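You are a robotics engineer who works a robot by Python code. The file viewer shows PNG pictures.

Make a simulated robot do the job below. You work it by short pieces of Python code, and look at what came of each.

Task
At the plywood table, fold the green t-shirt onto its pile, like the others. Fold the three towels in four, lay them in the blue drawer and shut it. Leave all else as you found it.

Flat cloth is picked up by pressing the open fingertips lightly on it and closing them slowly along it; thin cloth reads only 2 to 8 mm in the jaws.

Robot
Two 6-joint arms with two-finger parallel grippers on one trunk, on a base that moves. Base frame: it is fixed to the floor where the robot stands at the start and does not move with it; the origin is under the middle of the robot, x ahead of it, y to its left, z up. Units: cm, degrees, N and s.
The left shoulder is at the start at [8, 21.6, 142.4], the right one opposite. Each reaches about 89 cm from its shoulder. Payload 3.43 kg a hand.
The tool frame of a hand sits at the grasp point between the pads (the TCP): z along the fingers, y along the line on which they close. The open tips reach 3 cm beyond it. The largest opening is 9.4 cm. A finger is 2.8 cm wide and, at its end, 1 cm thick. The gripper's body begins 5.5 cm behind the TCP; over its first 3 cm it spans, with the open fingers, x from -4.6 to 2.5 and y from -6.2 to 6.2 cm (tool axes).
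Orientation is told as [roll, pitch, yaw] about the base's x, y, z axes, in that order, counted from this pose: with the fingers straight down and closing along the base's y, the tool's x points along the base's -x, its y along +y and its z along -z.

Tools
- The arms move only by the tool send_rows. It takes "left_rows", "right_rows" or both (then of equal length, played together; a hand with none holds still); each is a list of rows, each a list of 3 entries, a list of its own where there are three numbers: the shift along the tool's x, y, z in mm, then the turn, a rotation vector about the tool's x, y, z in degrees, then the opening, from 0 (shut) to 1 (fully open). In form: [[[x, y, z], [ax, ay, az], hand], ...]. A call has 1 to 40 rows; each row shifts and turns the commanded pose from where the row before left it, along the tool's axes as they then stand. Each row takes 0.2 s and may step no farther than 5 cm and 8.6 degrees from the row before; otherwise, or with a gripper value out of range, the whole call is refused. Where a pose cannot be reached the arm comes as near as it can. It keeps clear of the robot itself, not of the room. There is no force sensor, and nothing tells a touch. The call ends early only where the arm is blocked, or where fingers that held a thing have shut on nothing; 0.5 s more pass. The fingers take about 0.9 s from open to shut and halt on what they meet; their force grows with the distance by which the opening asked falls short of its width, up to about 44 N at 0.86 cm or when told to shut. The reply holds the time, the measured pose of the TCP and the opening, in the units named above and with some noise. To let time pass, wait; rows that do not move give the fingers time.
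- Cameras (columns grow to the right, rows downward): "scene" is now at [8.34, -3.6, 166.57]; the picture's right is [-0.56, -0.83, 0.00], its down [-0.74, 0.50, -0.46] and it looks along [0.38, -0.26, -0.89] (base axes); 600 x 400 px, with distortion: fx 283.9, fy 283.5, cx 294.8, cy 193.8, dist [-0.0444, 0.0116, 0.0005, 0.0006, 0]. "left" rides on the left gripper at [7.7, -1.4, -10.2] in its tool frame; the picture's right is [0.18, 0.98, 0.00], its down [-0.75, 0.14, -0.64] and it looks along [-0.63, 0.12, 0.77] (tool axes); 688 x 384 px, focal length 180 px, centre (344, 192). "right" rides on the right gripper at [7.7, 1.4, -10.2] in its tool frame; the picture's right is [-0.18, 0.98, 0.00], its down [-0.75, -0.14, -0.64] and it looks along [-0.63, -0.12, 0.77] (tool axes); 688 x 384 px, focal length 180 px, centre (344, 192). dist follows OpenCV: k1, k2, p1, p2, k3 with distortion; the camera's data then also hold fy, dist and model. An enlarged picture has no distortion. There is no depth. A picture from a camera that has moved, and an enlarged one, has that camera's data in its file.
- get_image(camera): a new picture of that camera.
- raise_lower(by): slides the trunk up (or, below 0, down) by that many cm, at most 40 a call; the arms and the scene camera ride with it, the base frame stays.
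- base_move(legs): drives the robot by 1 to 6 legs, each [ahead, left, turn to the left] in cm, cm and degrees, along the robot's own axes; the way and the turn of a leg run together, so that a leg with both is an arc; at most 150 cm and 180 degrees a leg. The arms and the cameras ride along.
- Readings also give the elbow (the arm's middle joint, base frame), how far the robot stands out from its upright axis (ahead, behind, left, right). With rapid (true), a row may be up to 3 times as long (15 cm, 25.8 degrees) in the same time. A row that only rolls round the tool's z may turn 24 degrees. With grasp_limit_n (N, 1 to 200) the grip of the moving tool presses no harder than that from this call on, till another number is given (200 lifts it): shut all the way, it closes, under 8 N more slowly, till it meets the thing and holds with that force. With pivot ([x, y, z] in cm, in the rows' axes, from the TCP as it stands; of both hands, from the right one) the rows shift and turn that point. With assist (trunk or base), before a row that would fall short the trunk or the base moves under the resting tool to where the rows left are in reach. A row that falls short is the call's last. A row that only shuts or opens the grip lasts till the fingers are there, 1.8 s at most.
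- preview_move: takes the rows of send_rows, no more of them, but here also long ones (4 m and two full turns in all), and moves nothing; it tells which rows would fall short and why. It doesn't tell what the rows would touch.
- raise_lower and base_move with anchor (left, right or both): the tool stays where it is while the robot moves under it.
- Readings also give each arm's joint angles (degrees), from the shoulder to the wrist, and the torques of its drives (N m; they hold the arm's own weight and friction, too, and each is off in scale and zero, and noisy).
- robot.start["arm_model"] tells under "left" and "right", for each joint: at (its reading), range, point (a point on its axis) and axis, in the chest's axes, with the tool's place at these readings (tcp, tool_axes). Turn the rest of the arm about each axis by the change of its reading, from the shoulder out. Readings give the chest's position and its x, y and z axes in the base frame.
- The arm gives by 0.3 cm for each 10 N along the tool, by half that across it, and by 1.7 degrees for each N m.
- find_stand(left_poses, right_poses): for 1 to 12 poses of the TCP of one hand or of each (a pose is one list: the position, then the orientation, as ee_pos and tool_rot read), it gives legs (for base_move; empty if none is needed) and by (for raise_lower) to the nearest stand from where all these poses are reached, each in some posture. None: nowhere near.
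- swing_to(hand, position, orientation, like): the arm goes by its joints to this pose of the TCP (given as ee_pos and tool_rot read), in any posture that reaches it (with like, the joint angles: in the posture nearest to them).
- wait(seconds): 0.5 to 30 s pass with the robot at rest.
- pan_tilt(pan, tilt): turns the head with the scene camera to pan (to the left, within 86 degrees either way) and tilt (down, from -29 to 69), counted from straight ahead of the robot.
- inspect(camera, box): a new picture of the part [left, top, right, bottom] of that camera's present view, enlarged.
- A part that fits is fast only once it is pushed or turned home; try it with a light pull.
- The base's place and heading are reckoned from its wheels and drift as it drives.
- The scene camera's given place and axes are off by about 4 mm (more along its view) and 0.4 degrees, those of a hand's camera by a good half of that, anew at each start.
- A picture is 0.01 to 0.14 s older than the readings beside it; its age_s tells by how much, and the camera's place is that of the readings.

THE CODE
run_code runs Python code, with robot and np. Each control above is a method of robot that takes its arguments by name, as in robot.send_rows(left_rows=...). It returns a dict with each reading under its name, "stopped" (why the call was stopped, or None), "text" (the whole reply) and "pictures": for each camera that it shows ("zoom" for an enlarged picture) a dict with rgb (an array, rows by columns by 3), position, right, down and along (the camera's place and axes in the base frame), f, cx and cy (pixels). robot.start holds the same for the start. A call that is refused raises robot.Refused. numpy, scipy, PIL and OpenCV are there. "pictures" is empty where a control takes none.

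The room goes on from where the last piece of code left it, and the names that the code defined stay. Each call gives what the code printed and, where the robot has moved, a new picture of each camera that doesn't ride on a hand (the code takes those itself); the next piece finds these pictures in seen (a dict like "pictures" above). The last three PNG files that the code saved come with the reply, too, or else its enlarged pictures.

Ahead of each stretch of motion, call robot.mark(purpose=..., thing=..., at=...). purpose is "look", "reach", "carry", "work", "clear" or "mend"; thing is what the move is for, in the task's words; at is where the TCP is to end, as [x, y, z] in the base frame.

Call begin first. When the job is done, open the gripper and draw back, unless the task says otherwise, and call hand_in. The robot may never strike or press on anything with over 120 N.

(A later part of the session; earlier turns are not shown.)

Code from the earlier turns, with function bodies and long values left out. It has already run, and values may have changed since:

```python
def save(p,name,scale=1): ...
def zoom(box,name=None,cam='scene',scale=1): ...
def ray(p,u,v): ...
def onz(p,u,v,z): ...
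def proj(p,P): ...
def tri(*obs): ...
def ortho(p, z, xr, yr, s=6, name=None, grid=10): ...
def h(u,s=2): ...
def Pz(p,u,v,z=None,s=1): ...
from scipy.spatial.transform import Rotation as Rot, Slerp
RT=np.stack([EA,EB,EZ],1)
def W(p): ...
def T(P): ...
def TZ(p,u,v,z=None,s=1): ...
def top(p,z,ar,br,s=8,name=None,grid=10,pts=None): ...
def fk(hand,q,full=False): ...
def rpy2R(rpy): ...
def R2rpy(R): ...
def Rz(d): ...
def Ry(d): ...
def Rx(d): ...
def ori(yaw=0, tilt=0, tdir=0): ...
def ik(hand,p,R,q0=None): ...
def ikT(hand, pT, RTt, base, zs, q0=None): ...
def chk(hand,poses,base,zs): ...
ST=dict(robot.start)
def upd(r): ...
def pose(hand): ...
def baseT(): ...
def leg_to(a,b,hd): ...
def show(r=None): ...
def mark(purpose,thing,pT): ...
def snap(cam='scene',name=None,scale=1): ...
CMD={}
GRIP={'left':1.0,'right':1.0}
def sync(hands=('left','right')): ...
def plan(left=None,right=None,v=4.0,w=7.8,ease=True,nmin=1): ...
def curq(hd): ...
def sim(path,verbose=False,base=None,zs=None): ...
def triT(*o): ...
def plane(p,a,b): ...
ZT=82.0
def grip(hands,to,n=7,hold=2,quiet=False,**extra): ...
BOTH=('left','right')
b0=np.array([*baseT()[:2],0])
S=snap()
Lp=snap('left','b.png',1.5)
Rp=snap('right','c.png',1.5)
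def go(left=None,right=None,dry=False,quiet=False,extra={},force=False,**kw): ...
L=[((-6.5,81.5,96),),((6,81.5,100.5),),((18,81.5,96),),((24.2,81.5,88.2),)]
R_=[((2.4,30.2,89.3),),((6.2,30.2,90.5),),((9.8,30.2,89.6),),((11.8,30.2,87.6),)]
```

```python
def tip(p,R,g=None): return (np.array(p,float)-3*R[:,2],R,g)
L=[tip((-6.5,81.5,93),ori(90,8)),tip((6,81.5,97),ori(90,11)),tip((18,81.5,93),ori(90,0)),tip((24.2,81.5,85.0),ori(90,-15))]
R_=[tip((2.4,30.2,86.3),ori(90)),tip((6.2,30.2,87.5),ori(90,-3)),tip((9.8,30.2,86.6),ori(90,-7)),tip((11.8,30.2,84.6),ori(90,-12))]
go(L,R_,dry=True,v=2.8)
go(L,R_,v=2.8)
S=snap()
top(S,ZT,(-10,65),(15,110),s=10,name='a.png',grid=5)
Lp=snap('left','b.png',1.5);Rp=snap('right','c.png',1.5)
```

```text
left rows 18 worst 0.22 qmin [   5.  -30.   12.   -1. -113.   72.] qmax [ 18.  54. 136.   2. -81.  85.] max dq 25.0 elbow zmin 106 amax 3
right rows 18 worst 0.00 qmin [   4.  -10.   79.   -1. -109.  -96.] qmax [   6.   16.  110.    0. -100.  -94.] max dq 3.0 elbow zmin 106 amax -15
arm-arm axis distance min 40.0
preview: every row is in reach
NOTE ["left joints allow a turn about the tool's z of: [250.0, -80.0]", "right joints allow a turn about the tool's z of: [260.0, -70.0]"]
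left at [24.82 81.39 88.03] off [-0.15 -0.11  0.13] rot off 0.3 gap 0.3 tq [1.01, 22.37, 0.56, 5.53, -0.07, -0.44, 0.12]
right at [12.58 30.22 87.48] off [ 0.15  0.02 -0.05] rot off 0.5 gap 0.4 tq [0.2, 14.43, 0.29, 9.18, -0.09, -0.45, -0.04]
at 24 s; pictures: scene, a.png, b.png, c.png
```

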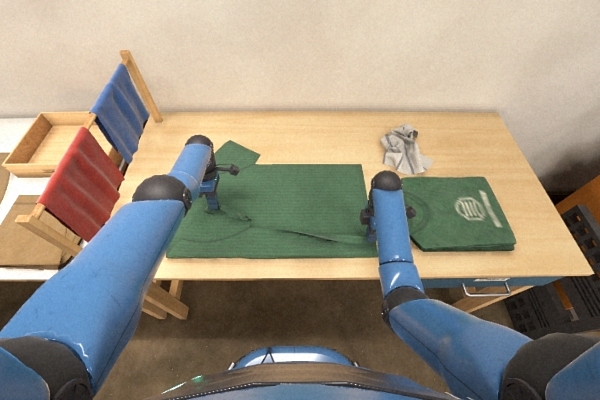

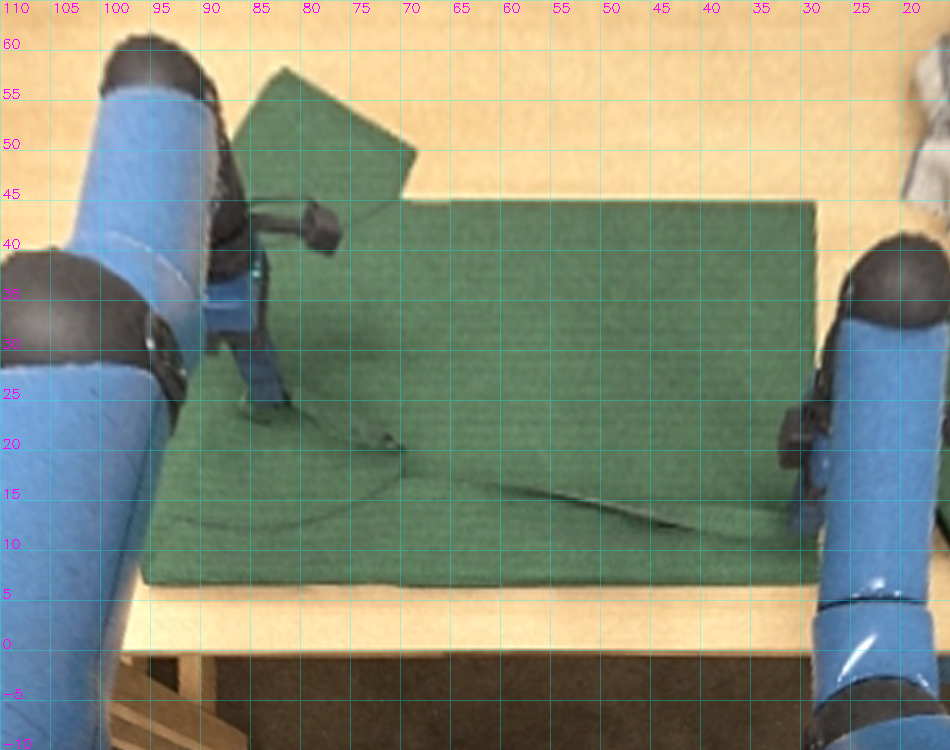

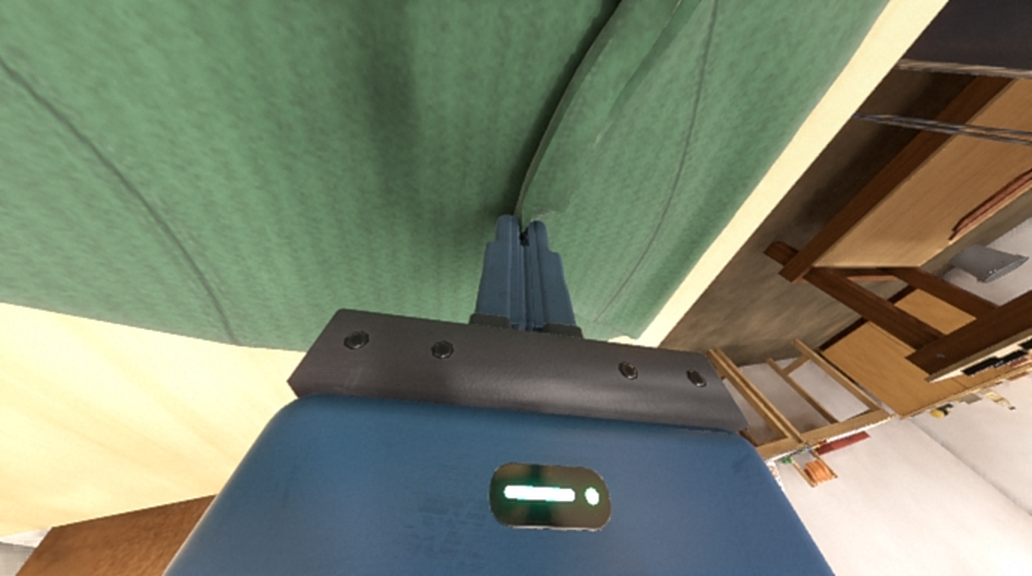

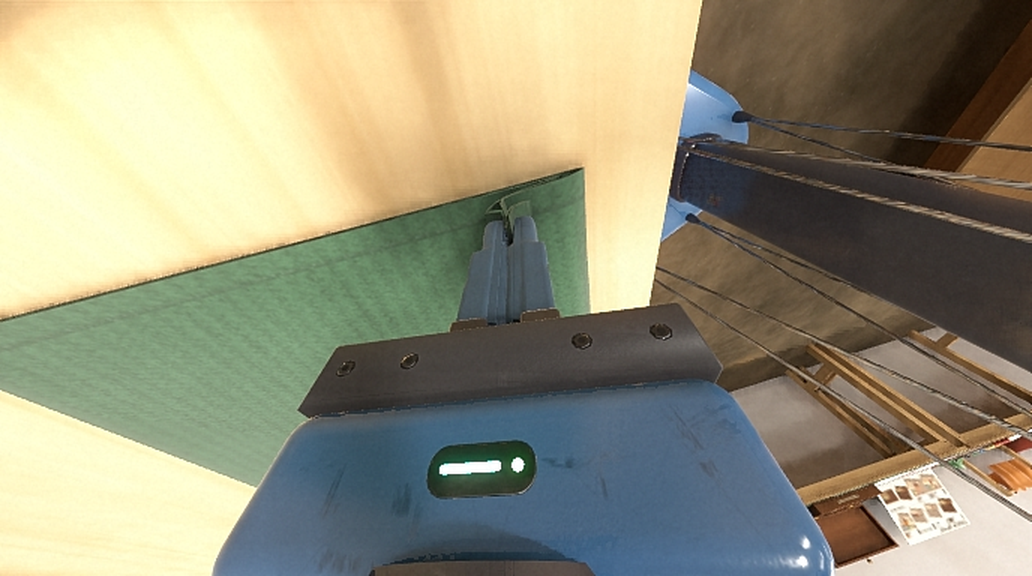

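```python
_go2=go
import io,contextlib
def go(*a,**k):
    buf=io.StringIO()
    try:
        with contextlib.redirect_stdout(buf): r=_go2(*a,**k)
    finally:
        import re
        t=re.sub(r'"(left|right) joints allow[^"]*",? ?','',buf.getvalue()).replace('NOTE []\n','')
        print(t,end='')
    return r
mark('clear','green t-shirt: near side',(27,81.5,88))
go([tip((26.0,81.5,84.6),ori(90,-5),3.5)],[tip((13.6,30.2,84.3),ori(90,-10),3.5)],v=0.5,ease=False,nmin=4)
S=snap()
top(S,ZT,(-10,65),(15,110),s=10,name='a.png',grid=5)
Lp=snap('left','b.png',1.5);Rp=snap('right','c.png',1.5)
```

```text
left at [26.06 81.38 87.88] off [-0.2  -0.12  0.29] rot off 0.4 gap 3.5 tq [1.06, 21.04, 0.59, 5.78, 0.01, -0.14, 0.12]
right at [14.22 30.22 87.22] off [ 0.1   0.02 -0.03] rot off 0.5 gap 3.5 tq [0.25, 14.36, 0.3, 9.19, -0.06, -0.31, -0.07]
at 26 s; pictures: scene, a.png, b.png, c.png
```

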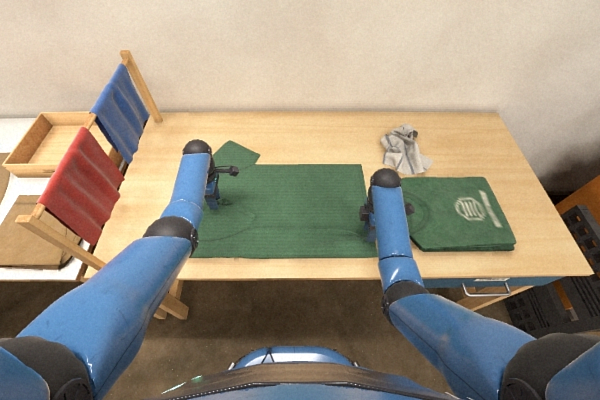

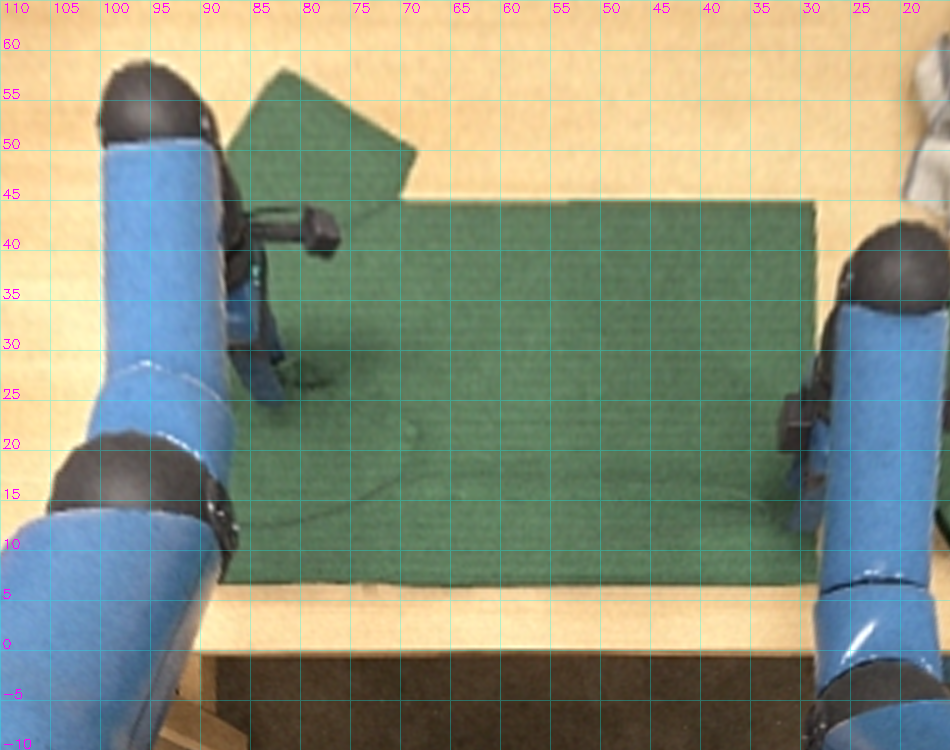

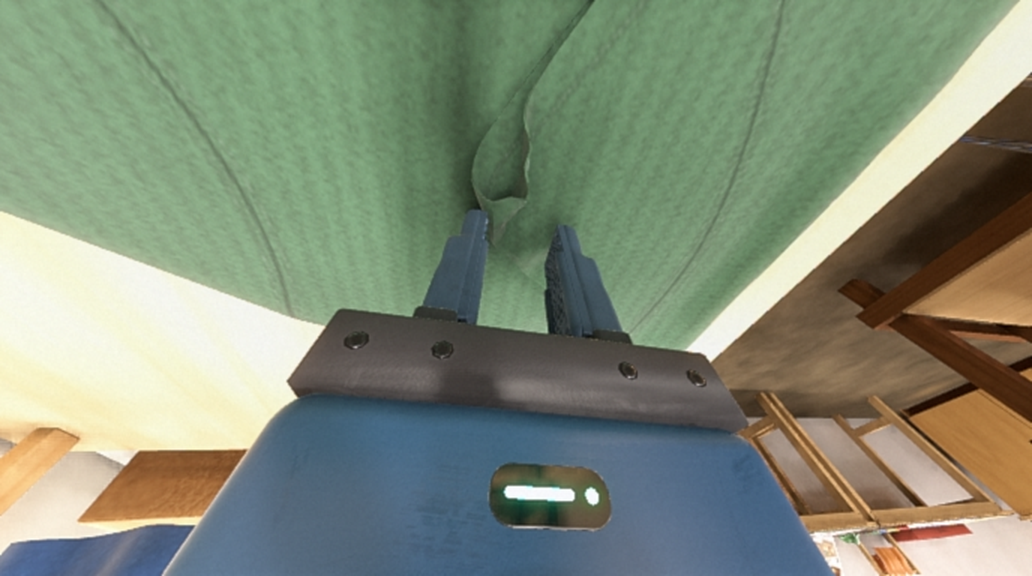

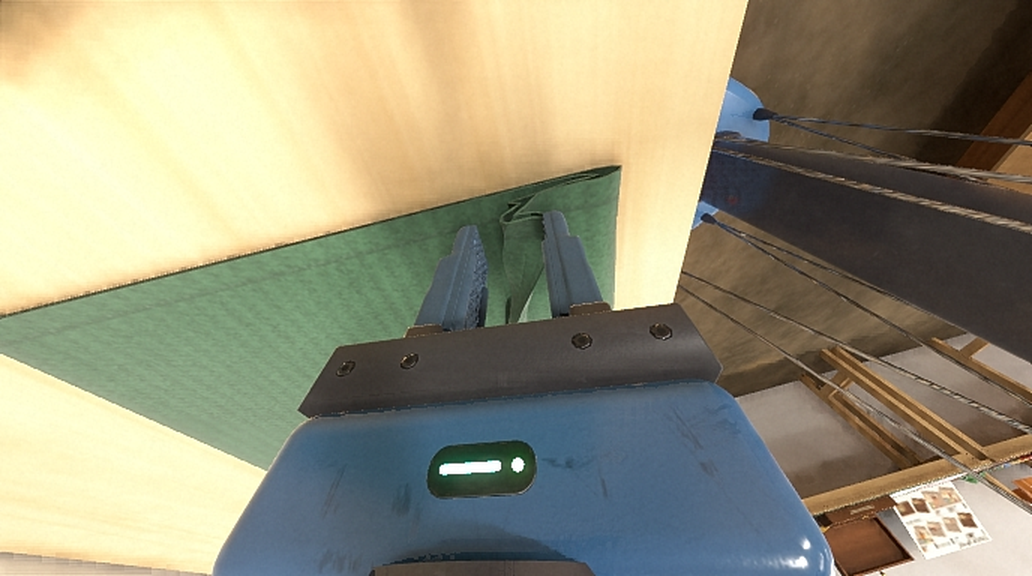

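```python
L=[tip((30.5,81.5,85.2),ori(90,8),4.2),tip((34,79,92),ori(45,20),4.2),tip((36,76,102),ori(0,25),4.4)]
R_=[tip((18.5,30.2,84.3),ori(90,-2),3.6),tip((22,29,91),ori(90,0),3.6),tip((24,27,100),ori(90,4),3.6)]
go(L,R_,dry=True,v=[2,4,4])
for zs in (130,):
    chk('left',[tip((55.7,80.3,82.6),ori(0,25))[:2],tip((33.4,80.3,99),ori(0,35))[:2],tip((13,80.3,85),ori(0,45))[:2]],(-23.5,58.5,0),zs)
    chk('right',[tip((42,30.2,82),ori(90))[:2],tip((33.4,30.2,88),ori(90,10))[:2],tip((27,30.2,85),ori(90,20))[:2]],(-23.5,58.5,0),zs)
```

```text
left rows 16 worst 0.00 qmin [ -0.  33.  39.  -0. -87.   0.] qmax [  5.  41.  77.   1. -74.  85.] max dq 7.0 elbow zmin 114 amax -2
right rows 16 worst 0.00 qmin [   3.   18.   71.   -1. -112.  -97.] qmax [  7.  30.  86.   1. -95. -93.] max dq 4.0 elbow zmin 109 amax -8
arm-arm axis distance min 45.7
preview: every row is in reach
left [54. 80. 85.] err 0.0 [  0.  49.  39.   0. -63.  -0.] elbow [ 14.  80. 109.]
left [ 32.  80. 101.] err 0.0 [   0.   14.  127.    0. -106.   -0.] elbow [-3. 80. 96.]
left [11. 80. 87.] err 0.0 [  1. -39. 139.   1. -55.  -1.] elbow [-36.  80. 100.]
right [42. 30. 85.] err 0.0 [  7.  40.  59.   0. -99. -97.] elbow [ 10.  34. 104.]
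right [33. 30. 91.] err 0.0 [   9.   21.  101.    2. -112.  -98.] elbow [ 1. 35. 98.]
right [26. 30. 88.] err 0.0 [  11.    4.  117.    4. -101. -100.] elbow [-10.  36.  94.]
at 26 s; pictures: scene
```

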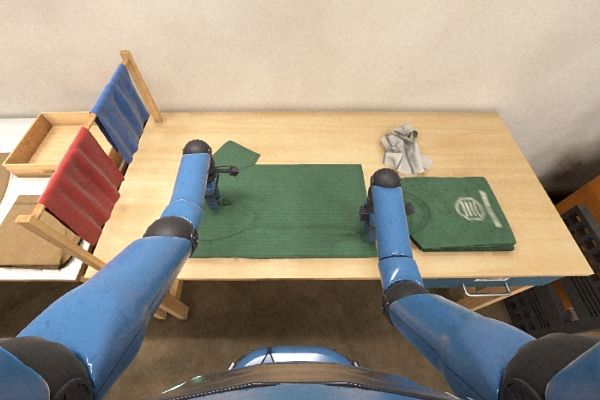

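```python
go(L,R_,v=[2,4,4])
mark('reach','green t-shirt: far sleeve and hem corner',(54.4,80.3,85.3))
def drive(a,b,hd,**k):
    r=upd(robot.base_move(legs=[leg_to(a,b,hd)],**k)); sync()
    if r['stopped']: print('STOPPED',r['stopped'],r['text'][:400])
    print('base',baseT().round(1)); return r
def trunk(zs,**k):
    r=upd(robot.raise_lower(by=round(zs-ST['chest position'][2],2),**k)); sync()
    if r['stopped']: print('STOPPED',r['stopped'],r['text'][:400])
    print('zs',ST['chest position'][2]); return r
drive(-23.5,58.5,0); trunk(131.5); show()
S=snap()
top(S,ZT,(-10,65),(15,110),s=10,name='a.png',grid=5)
Lp=snap('left');Rp=snap('right')
top(Lp,ZT,(35,65),(62,100),s=20,name='b.png',grid=5)
top(Rp,ZT,(20,55),(15,50),s=20,name='c.png',grid=5)
```

```text
left at [ 34.42  75.9  105.02] off [-0.31 -0.1   0.3 ] rot off 0.3 gap 4.2 tq [1.26, 20.12, 0.59, 7.15, 0.05, 0.38, 0.18]
right at [ 23.99  27.01 102.93] off [ 0.2   0.01 -0.06] rot off 0.6 gap 3.5 tq [0.29, 19.29, 0.24, 8.85, -0.05, 0.08, -0.07]
base [-24.   58.5  -0.1]
zs 131.57
left [47.35 79.91 94.13] rpy [ -0.1 -25.3   0. ] gap 4.2 q [-0.1, 34.9, 0.0, 77.5, 0.0, -87.1, 0.2] tq [0.93, 20.17, 0.62, 6.71, -0.03, 0.57, 0.12]
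right [37.05 31.04 92.07] rpy [-3.8  0.4 90.1] gap 3.5 q [6.3, 30.8, 0.0, 84.4, 0.1, -111.4, -96.6] tq [0.32, 18.14, 0.24, 8.55, -0.03, 0.24, -0.07]
t 33.4 base [-23.9  58.5  -0.1] zs 131.57 out [74.0, 37.0, 35.0, 38.0] head [-0.1, 56.0]
at 33 s; pictures: scene, a.png, b.png, c.png
```

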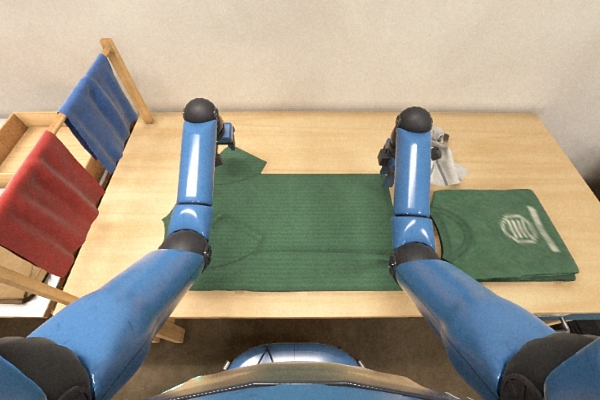

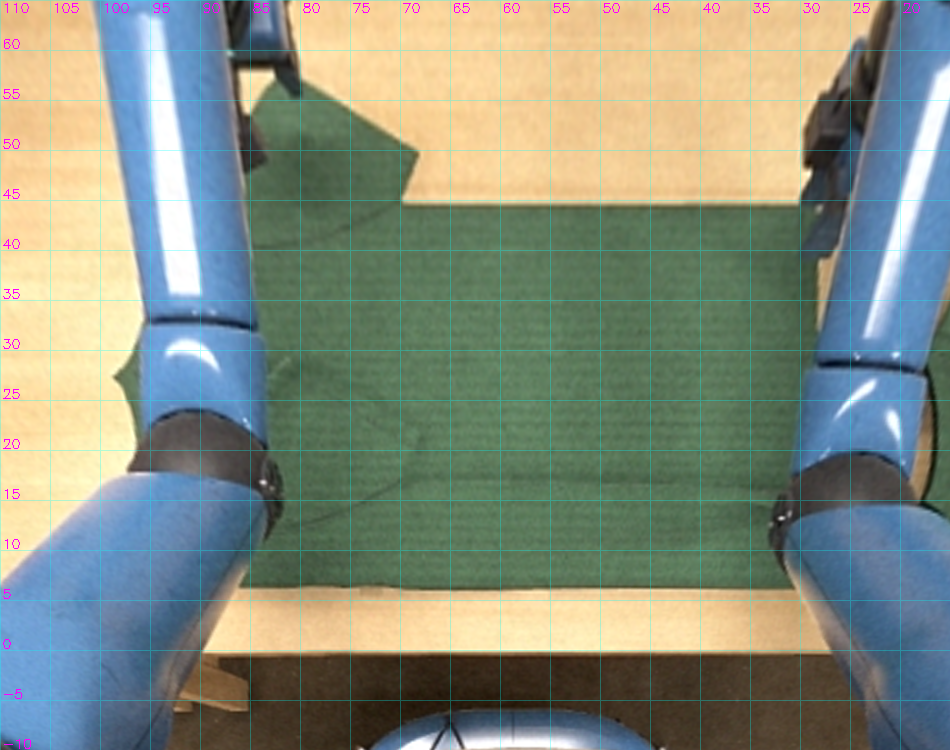

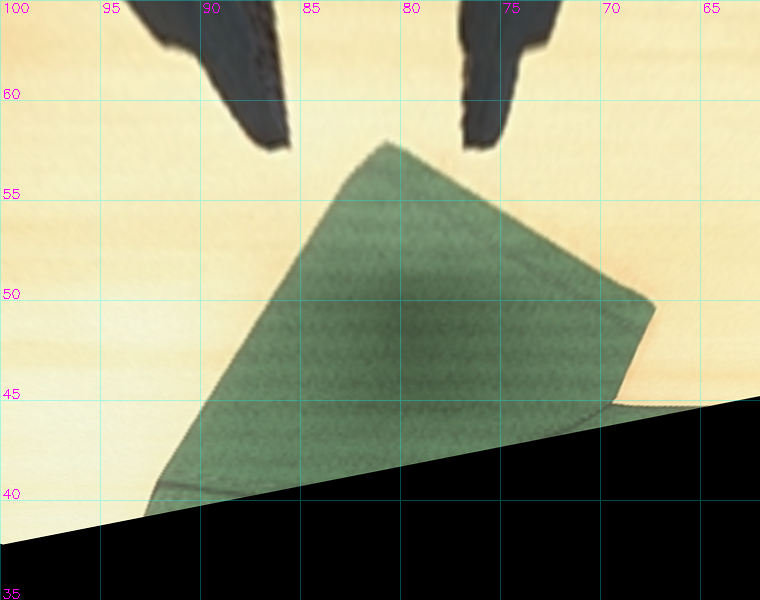

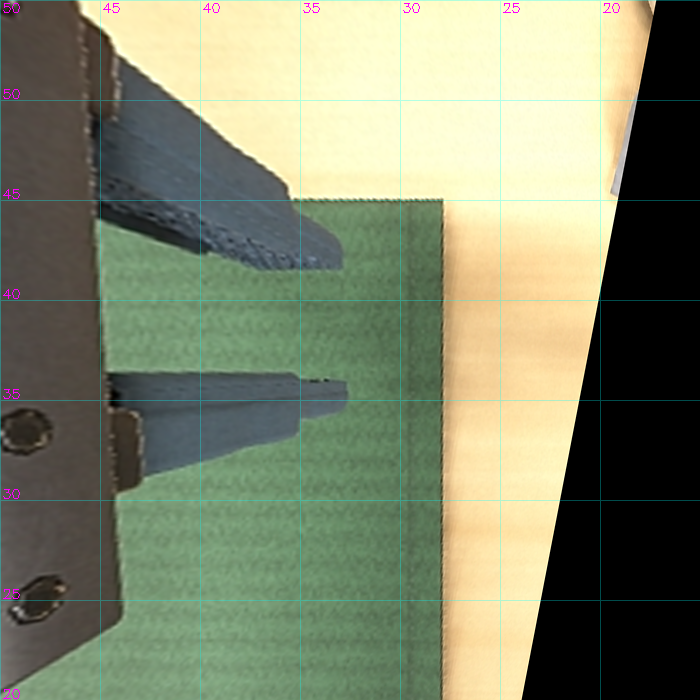

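```python
L=[tip((54.6,80.0,86.5),ori(0,25),4.3),tip((55.4,80.0,82.6),ori(0,25))]
R_=[tip((41.7,29.7,85.5),ori(90),3.6),tip((42.2,29.6,82.0),ori(90))]
go(L,R_,v=[3,1.3])
```

```text
left at [54.03 80.05 85.5 ] off [-0.1   0.05  0.18] rot off 0.3 gap 4.2 tq [0.93, 21.11, 0.57, 5.8, -0.04, 0.12, 0.13]
right at [42.16 29.64 85.27] off [-0.04  0.04  0.27] rot off 0.2 gap 3.5 tq [0.03, 18.46, 0.24, 6.62, -0.05, 0.01, -0.06]
at 35 s; pictures: scene
```

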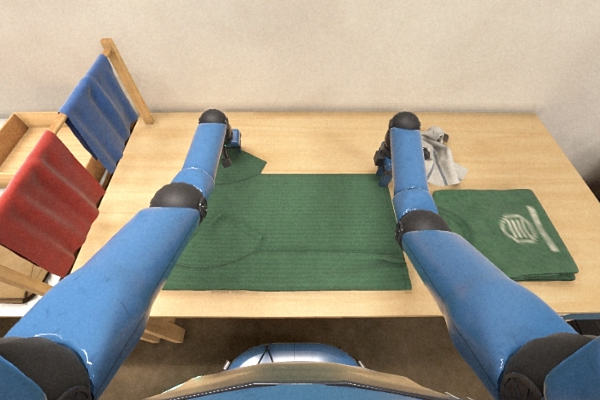

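```python
mark('work','green t-shirt: fold the far side in',(12,80,87))
go([tip((55.4,80.0,82.3),ori(0,25))],v=1)
r=go([(None,None,0)],[tip((40.7,29.6,82.0),ori(90),0)],ease=False,nmin=6)
grip(BOTH,0,n=1,hold=0)
Lp=snap('left','b.png',1.5);Rp=snap('right','c.png',1.5)
```

```text
left at [54.07 80.04 85.47] off [-0.06  0.04  0.45] rot off 0.4 gap 4.2 tq [0.83, 18.74, 0.64, 4.26, -0.06, 0.14, 0.16]
left at [54.11 80.02 85.47] off [-0.02  0.02  0.45] rot off 0.1 gap 0.47 tq [1.03, 18.67, 0.61, 3.63, -0.07, 0.0, 0.12]
right at [40.74 29.63 85.27] off [0.04 0.03 0.27] rot off 0.3 gap 0.4 tq [0.59, 17.24, 0.24, 6.56, -0.1, -0.37, -0.05]
{'left': (0.47, array([-0.02,  0.02,  0.45])), 'right': (0.4, array([0.04, 0.03, 0.27]))} t 37.9
at 38 s; pictures: scene, b.png, c.png
```

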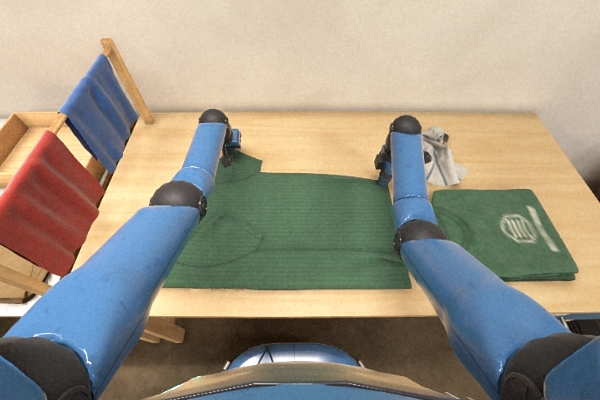

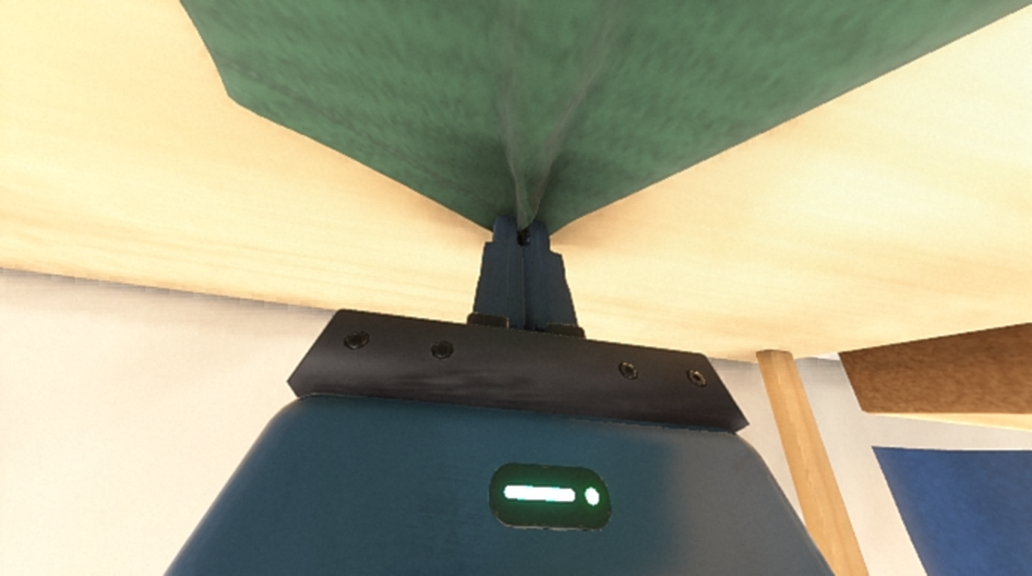

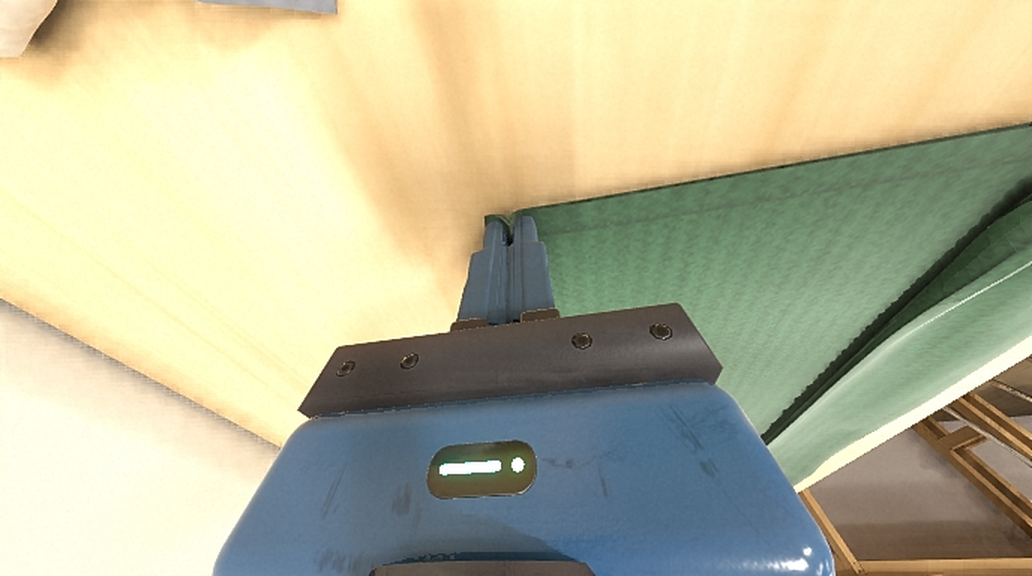

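```python
S=snap()
top(S,ZT,(-5,65),(15,110),s=10,name='a.png',grid=5)
zoom([340,220,430,300],'b.png',scale=1.5)
zoom([480,60,688,340],'c.png',cam='right',scale=1.5)
```

```text
at 38 s; pictures: a.png, b.png, c.png
```

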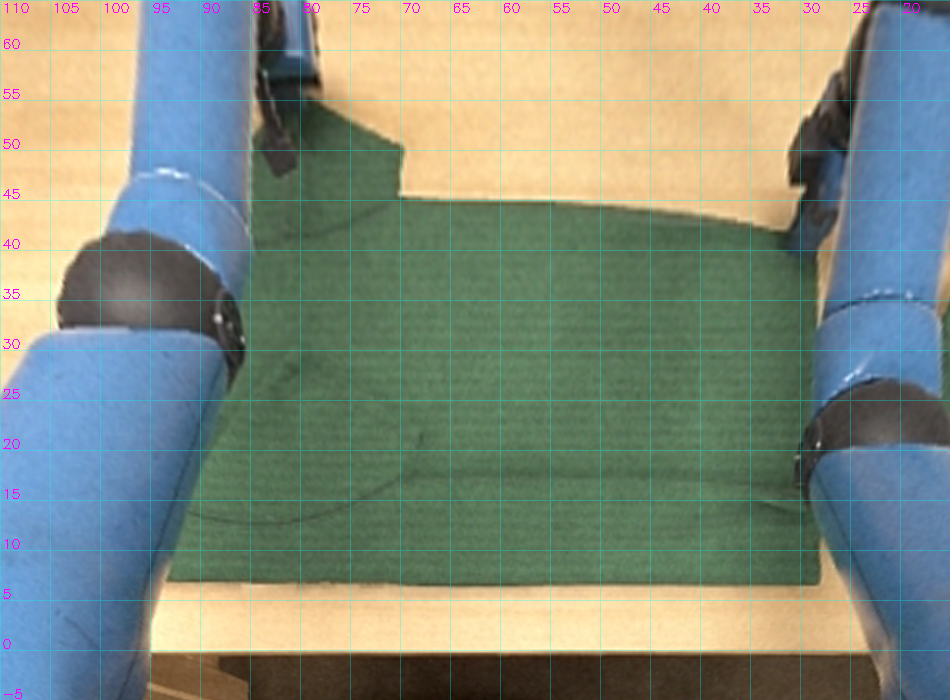

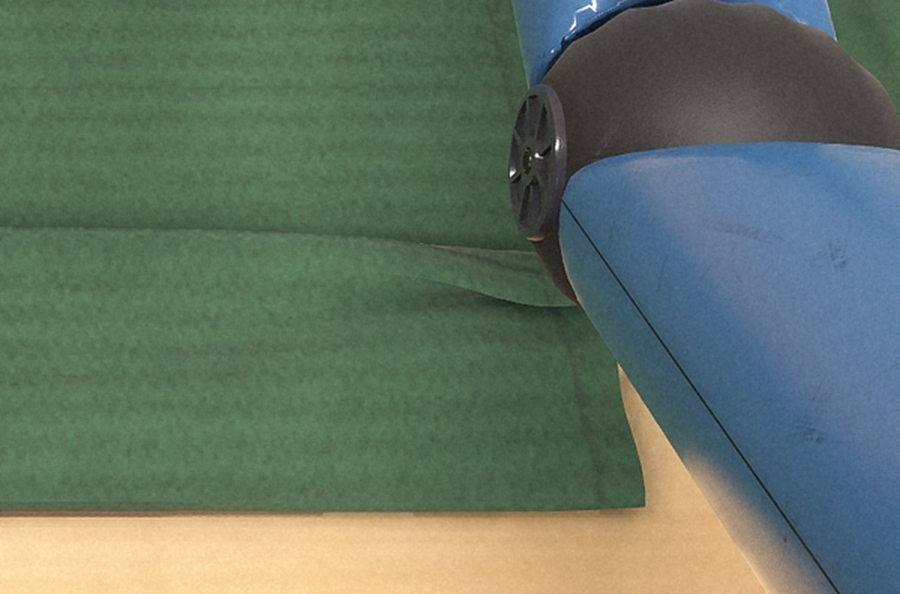

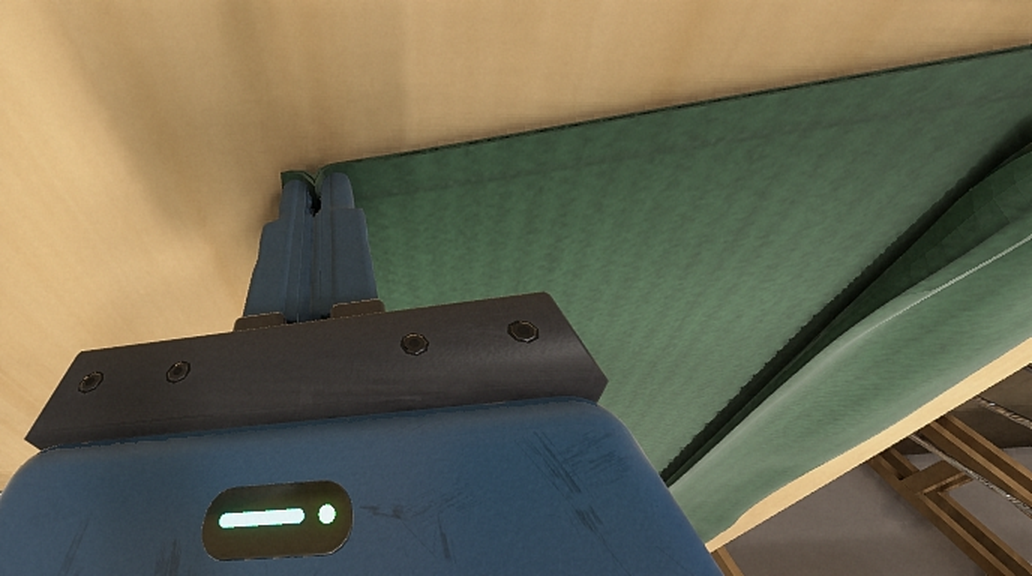

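```python
L=[tip((49,80.3,92),ori(0,28)),tip((35.5,80.8,98),ori(0,38)),tip((23.5,81,93.5),ori(0,48)),tip((17,81,86),ori(0,55))]
R_=[tip((39,29.6,85.8),ori(90,3)),tip((34.5,29.6,88),ori(90,12)),tip((30.5,29.6,87),ori(90,20)),tip((28.3,29.6,84.8),ori(90,28))]
go(L,R_,dry=True,v=2.8)
go(L,R_,v=2.8)
S=snap()
top(S,ZT,(-5,55),(15,110),s=10,name='a.png',grid=5)
Lp=snap('left','b.png',1.5);Rp=snap('right','c.png',1.5)
```

```text
left rows 19 worst 0.00 qmin [  0. -36.  31.  -0. -96.  -6.] qmax [  4.  51. 139.   5. -41.   0.] max dq 14.0 elbow zmin 95 amax 15
right rows 19 worst 0.00 qmin [   7.    0.   59.    0. -107. -101.] qmax [ 12.  38. 115.   6. -88. -97.] max dq 5.0 elbow zmin 95 amax 9
arm-arm axis distance min 44.3
preview: every row is in reach
left at [14.51 80.94 87.61] off [-0.03 -0.06 -0.11] rot off 0.2 gap 0.33 tq [0.97, -0.07, 0.65, 7.86, -0.14, 0.85, 0.14]
right at [26.88 29.59 87.39] off [-0.01 -0.01 -0.06] rot off 0.3 gap 0.4 tq [0.48, 9.15, 0.25, 9.91, 0.01, 1.01, -0.08]
at 42 s; pictures: scene, a.png, b.png, c.png
```

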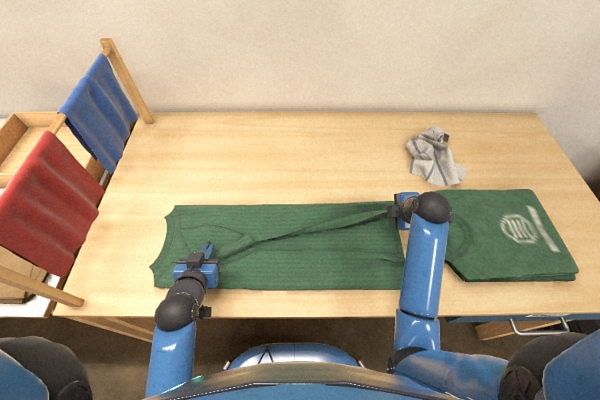

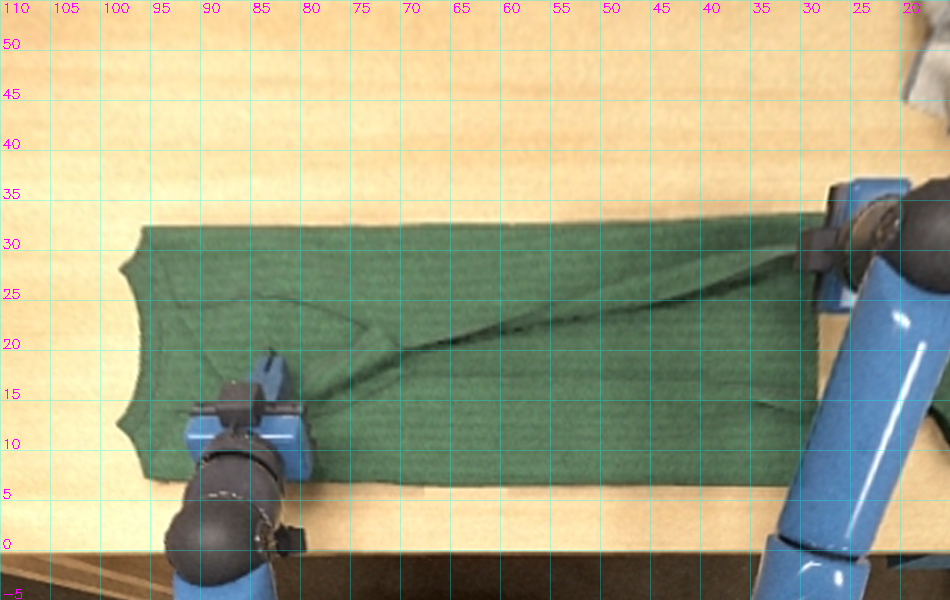

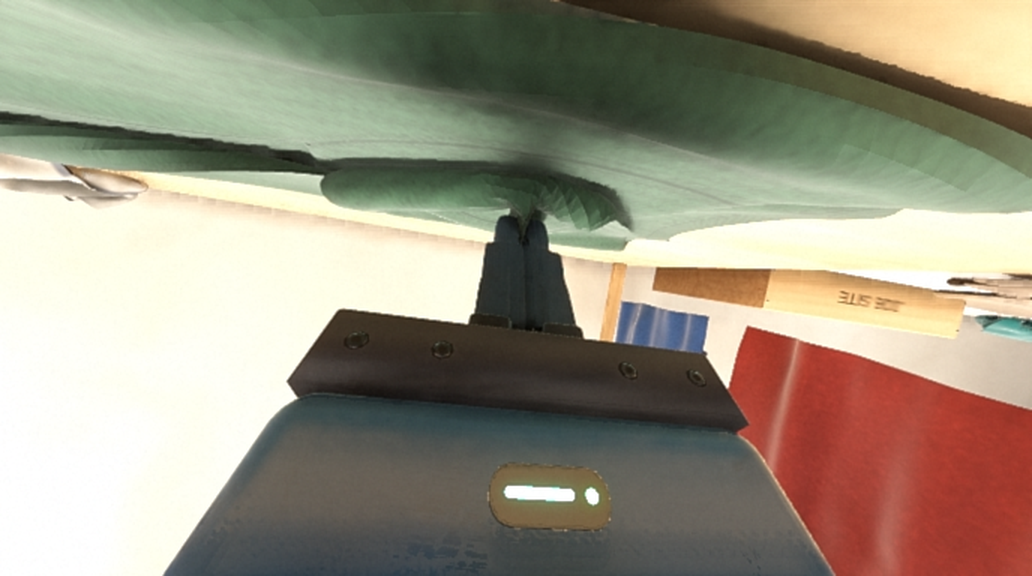

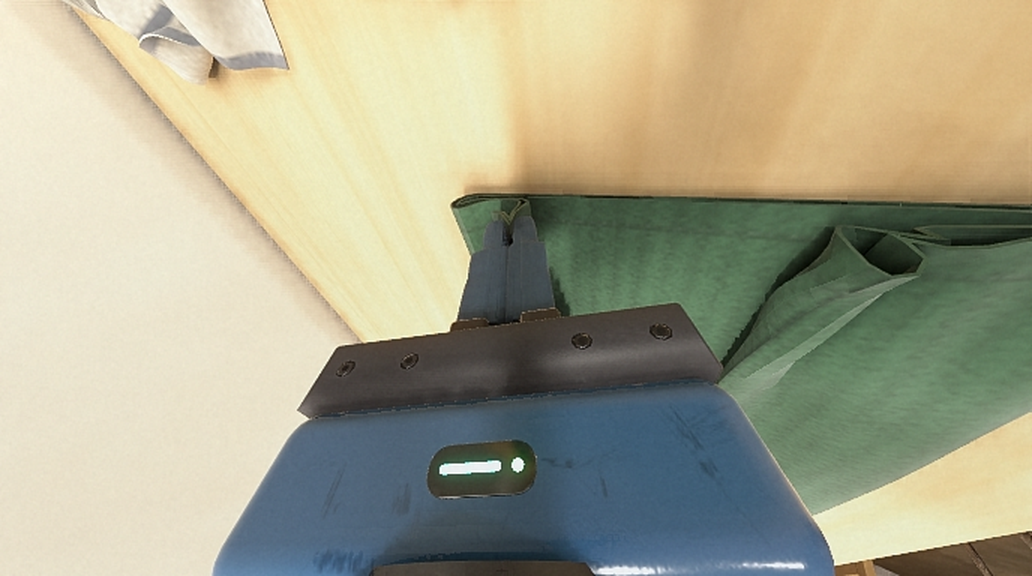

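```python
go([tip((20,81,87),ori(0,52))],v=1.0)
S=snap()
top(S,ZT+0.4,(-5,55),(15,110),s=10,name='a.png',grid=5)
```

```text
left at [17.61 81.   88.72] off [-0.03  0.   -0.13] rot off 0.2 gap 0.33 tq [1.06, 1.19, 0.61, 7.53, 0.02, 0.98, 0.1]
at 44 s; pictures: scene, a.png
```

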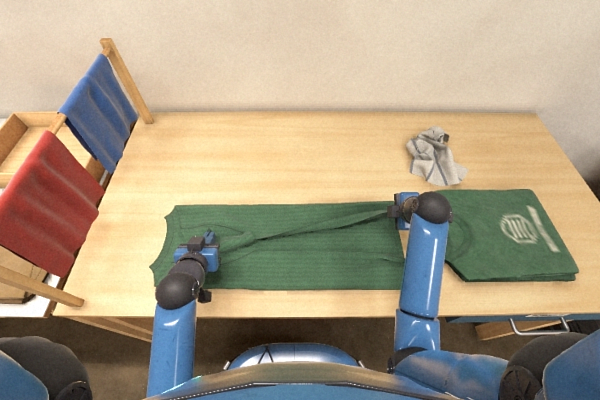

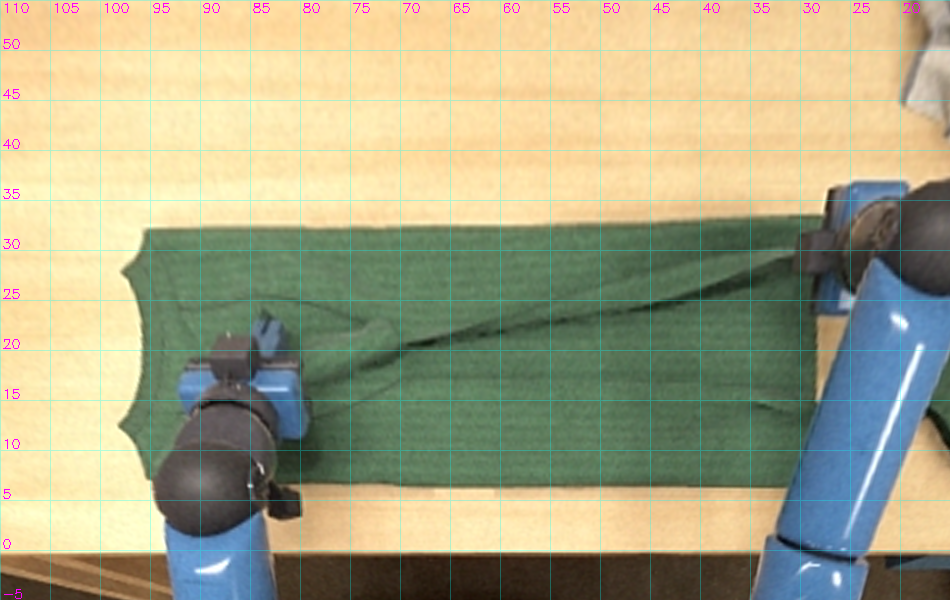

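```python
mark('clear','green t-shirt: far side',(12,78,95))
L=[tip((17.2,81,86),ori(0,48),0),tip((15.5,81,86),ori(0,45),4.5),tip((12.5,81,87.5),ori(0,38),4.5)]
R_=[tip((28.3,29.6,84.6),ori(90,28),0),tip((26.4,29.6,84.4),ori(90,25),3.6),tip((21.8,29.6,84.6),ori(90,20),3.6)]
go(L,R_,dry=True,v=[1.5,0.6,1.5])
go(L,R_,v=[1.5,0.6,1.5])
S=snap()
top(S,ZT+0.4,(-5,55),(15,110),s=10,name='a.png',grid=5)
Lp=snap('left','b.png',1.5);Rp=snap('right','c.png',1.5)
```

```text
left rows 9 worst 0.00 qmin [  3. -34. 132.   2. -70.  -4.] qmax [  4. -29. 143.   3. -51.  -4.] max dq 4.0 elbow zmin 98 amax -30
right rows 9 worst 0.00 qmin [  12.   -5.  115.    5.  -98. -102.] qmax [  14.    0.  122.    6.  -88. -101.] max dq 2.0 elbow zmin 95 amax -12
arm-arm axis distance min 43.9
preview: every row is in reach
left at [10.61 81.   89.82] off [-0.04 -0.   -0.04] rot off 0.2 gap 4.47 tq [0.45, 0.16, 0.63, 6.9, 0.01, 0.65, 0.15]
right at [20.69 29.62 87.32] off [-0.08  0.02 -0.1 ] rot off 0.2 gap 3.6 tq [0.45, 8.19, 0.24, 9.2, 0.04, 0.55, -0.09]
at 46 s; pictures: scene, a.png, b.png, c.png
```

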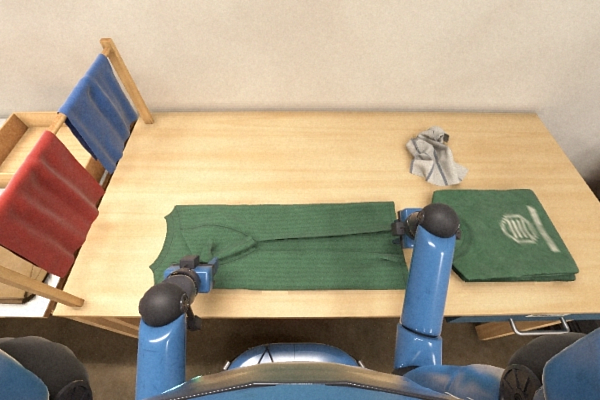

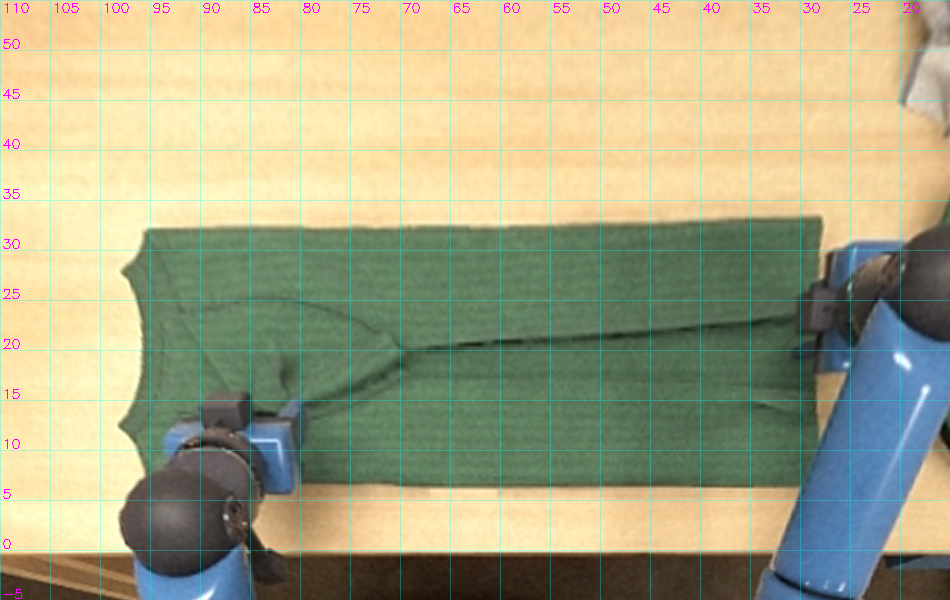

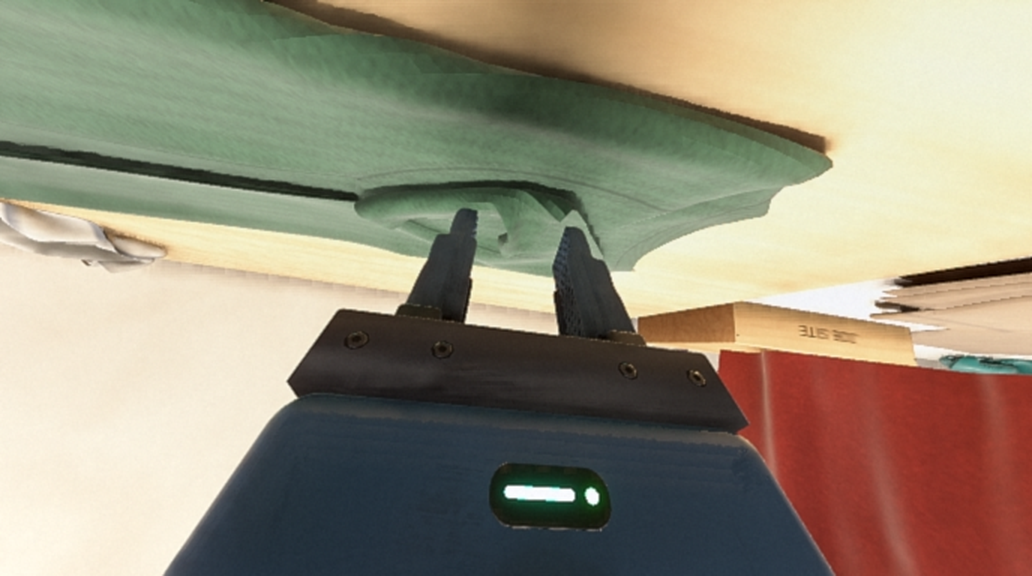

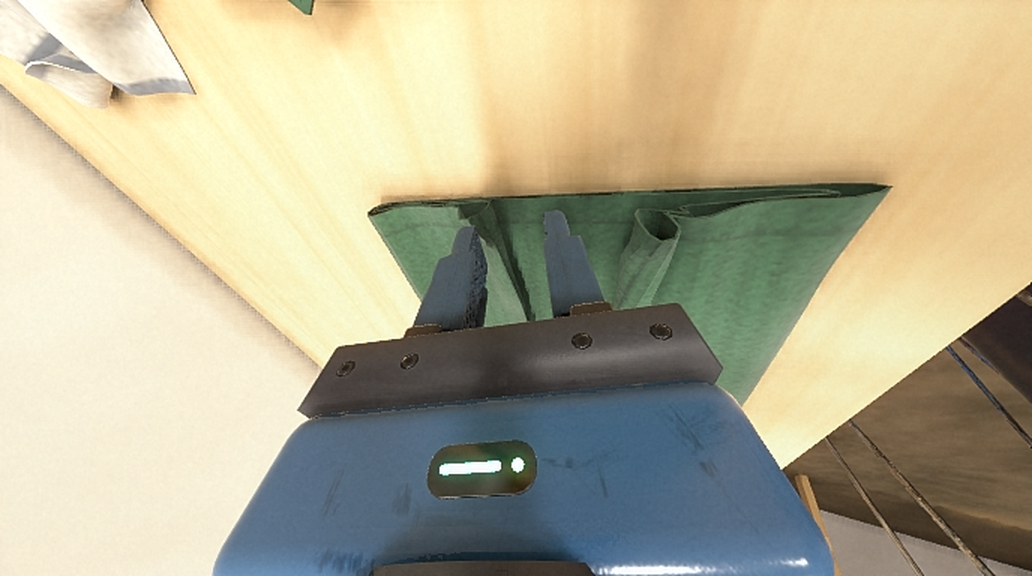

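```python
def stand_test(base,zs,LP,RP):
    n=len(LP);path={}
    for hd,PP in (('left',LP),('right',RP)):
        path[hd]=([np.array(x[0],float) for x in PP],[x[1] for x in PP],None)
    sim(path,verbose=True,base=np.array(base,float),zs=zs)
stand_test((-28,12,35),140,[tip((9,31,82.3),ori(0)),tip((9.5,37,100),ori(0,12))],[tip((30.7,31,82.3),ori(0)),tip((30.2,37,100),ori(0))])
stand_test((-28,65,35),140,[tip((9.5,90,100),ori(0,12)),tip((9.3,93,85),ori(0,12,-90)),tip((9.3,93,82.6),ori(0))],[tip((30.2,90,100),ori(0)),tip((30.2,93,85),ori(0,8,-90)),tip((30.2,93,82.6),ori(0))])
Zr=zoom([0,25,170,320],'a.png',scale=2)
print(Zr['rgb'].shape)
```

```text
left 0 [ 9.  31.  85.3] err 0.0 [-39.  12.  86.   0. -98.   4.]
  left 1 [  8.9  37.  102.9] err 1.0 [ -31.   12.  117.    1. -115.   -4.]
left rows 1 worst 0.97 qmin [ -39.   12.   86.    0. -115.   -4.] qmax [-31.  12. 117.   1. -98.   4.] max dq 31.0 elbow zmin 105 amax -23
  right 0 [30.7 31.  85.3] err 0.0 [ -4.  26.  64.  -0. -91.  39.]
  right 1 [ 30.2  37.  103. ] err 0.3 [  -9.   36.   79.    0. -115.   44.]
right rows 1 worst 0.31 qmin [  -9.   26.   64.   -0. -115.   39.] qmax [ -4.  36.  79.   0. -91.  44.] max dq 24.0 elbow zmin 109 amax 8
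arm-arm axis distance min 13.8
  left 0 [  8.9  90.  102.9] err 1.0 [ -31.   12.  117.    1. -115.   -4.]
  left 1 [ 9.3 93.6 87.9] err 0.0 [ -21.   14.   86.   12. -103.  -11.]
  left 2 [ 9.3 93.  85.6] err 0.0 [-27.  13.  85.   0. -98.  -8.]
left rows 2 worst 0.97 qmin [ -31.   12.   85.    0. -115.  -11.] qmax [-21.  14. 117.  12. -98.  -4.] max dq 31.0 elbow zmin 105 amax -22
  right 0 [ 30.2  90.  103. ] err 0.3 [  -9.   36.   79.    0. -115.   44.]
  right 1 [30.2 93.4 88. ] err 0.0 [-13.  46.  34.  -5. -86.  49.]
  right 2 [30.2 93.  85.6] err 0.0 [-11.  40.  42.   0. -81.  46.]
right rows 2 worst 0.31 qmin [ -13.   36.   34.   -5. -115.   44.] qmax [ -9.  46.  79.   0. -81.  49.] max dq 45.0 elbow zmin 113 amax 10
arm-arm axis distance min 15.6
(396, 600, 3)
at 46 s; pictures: a.png
```

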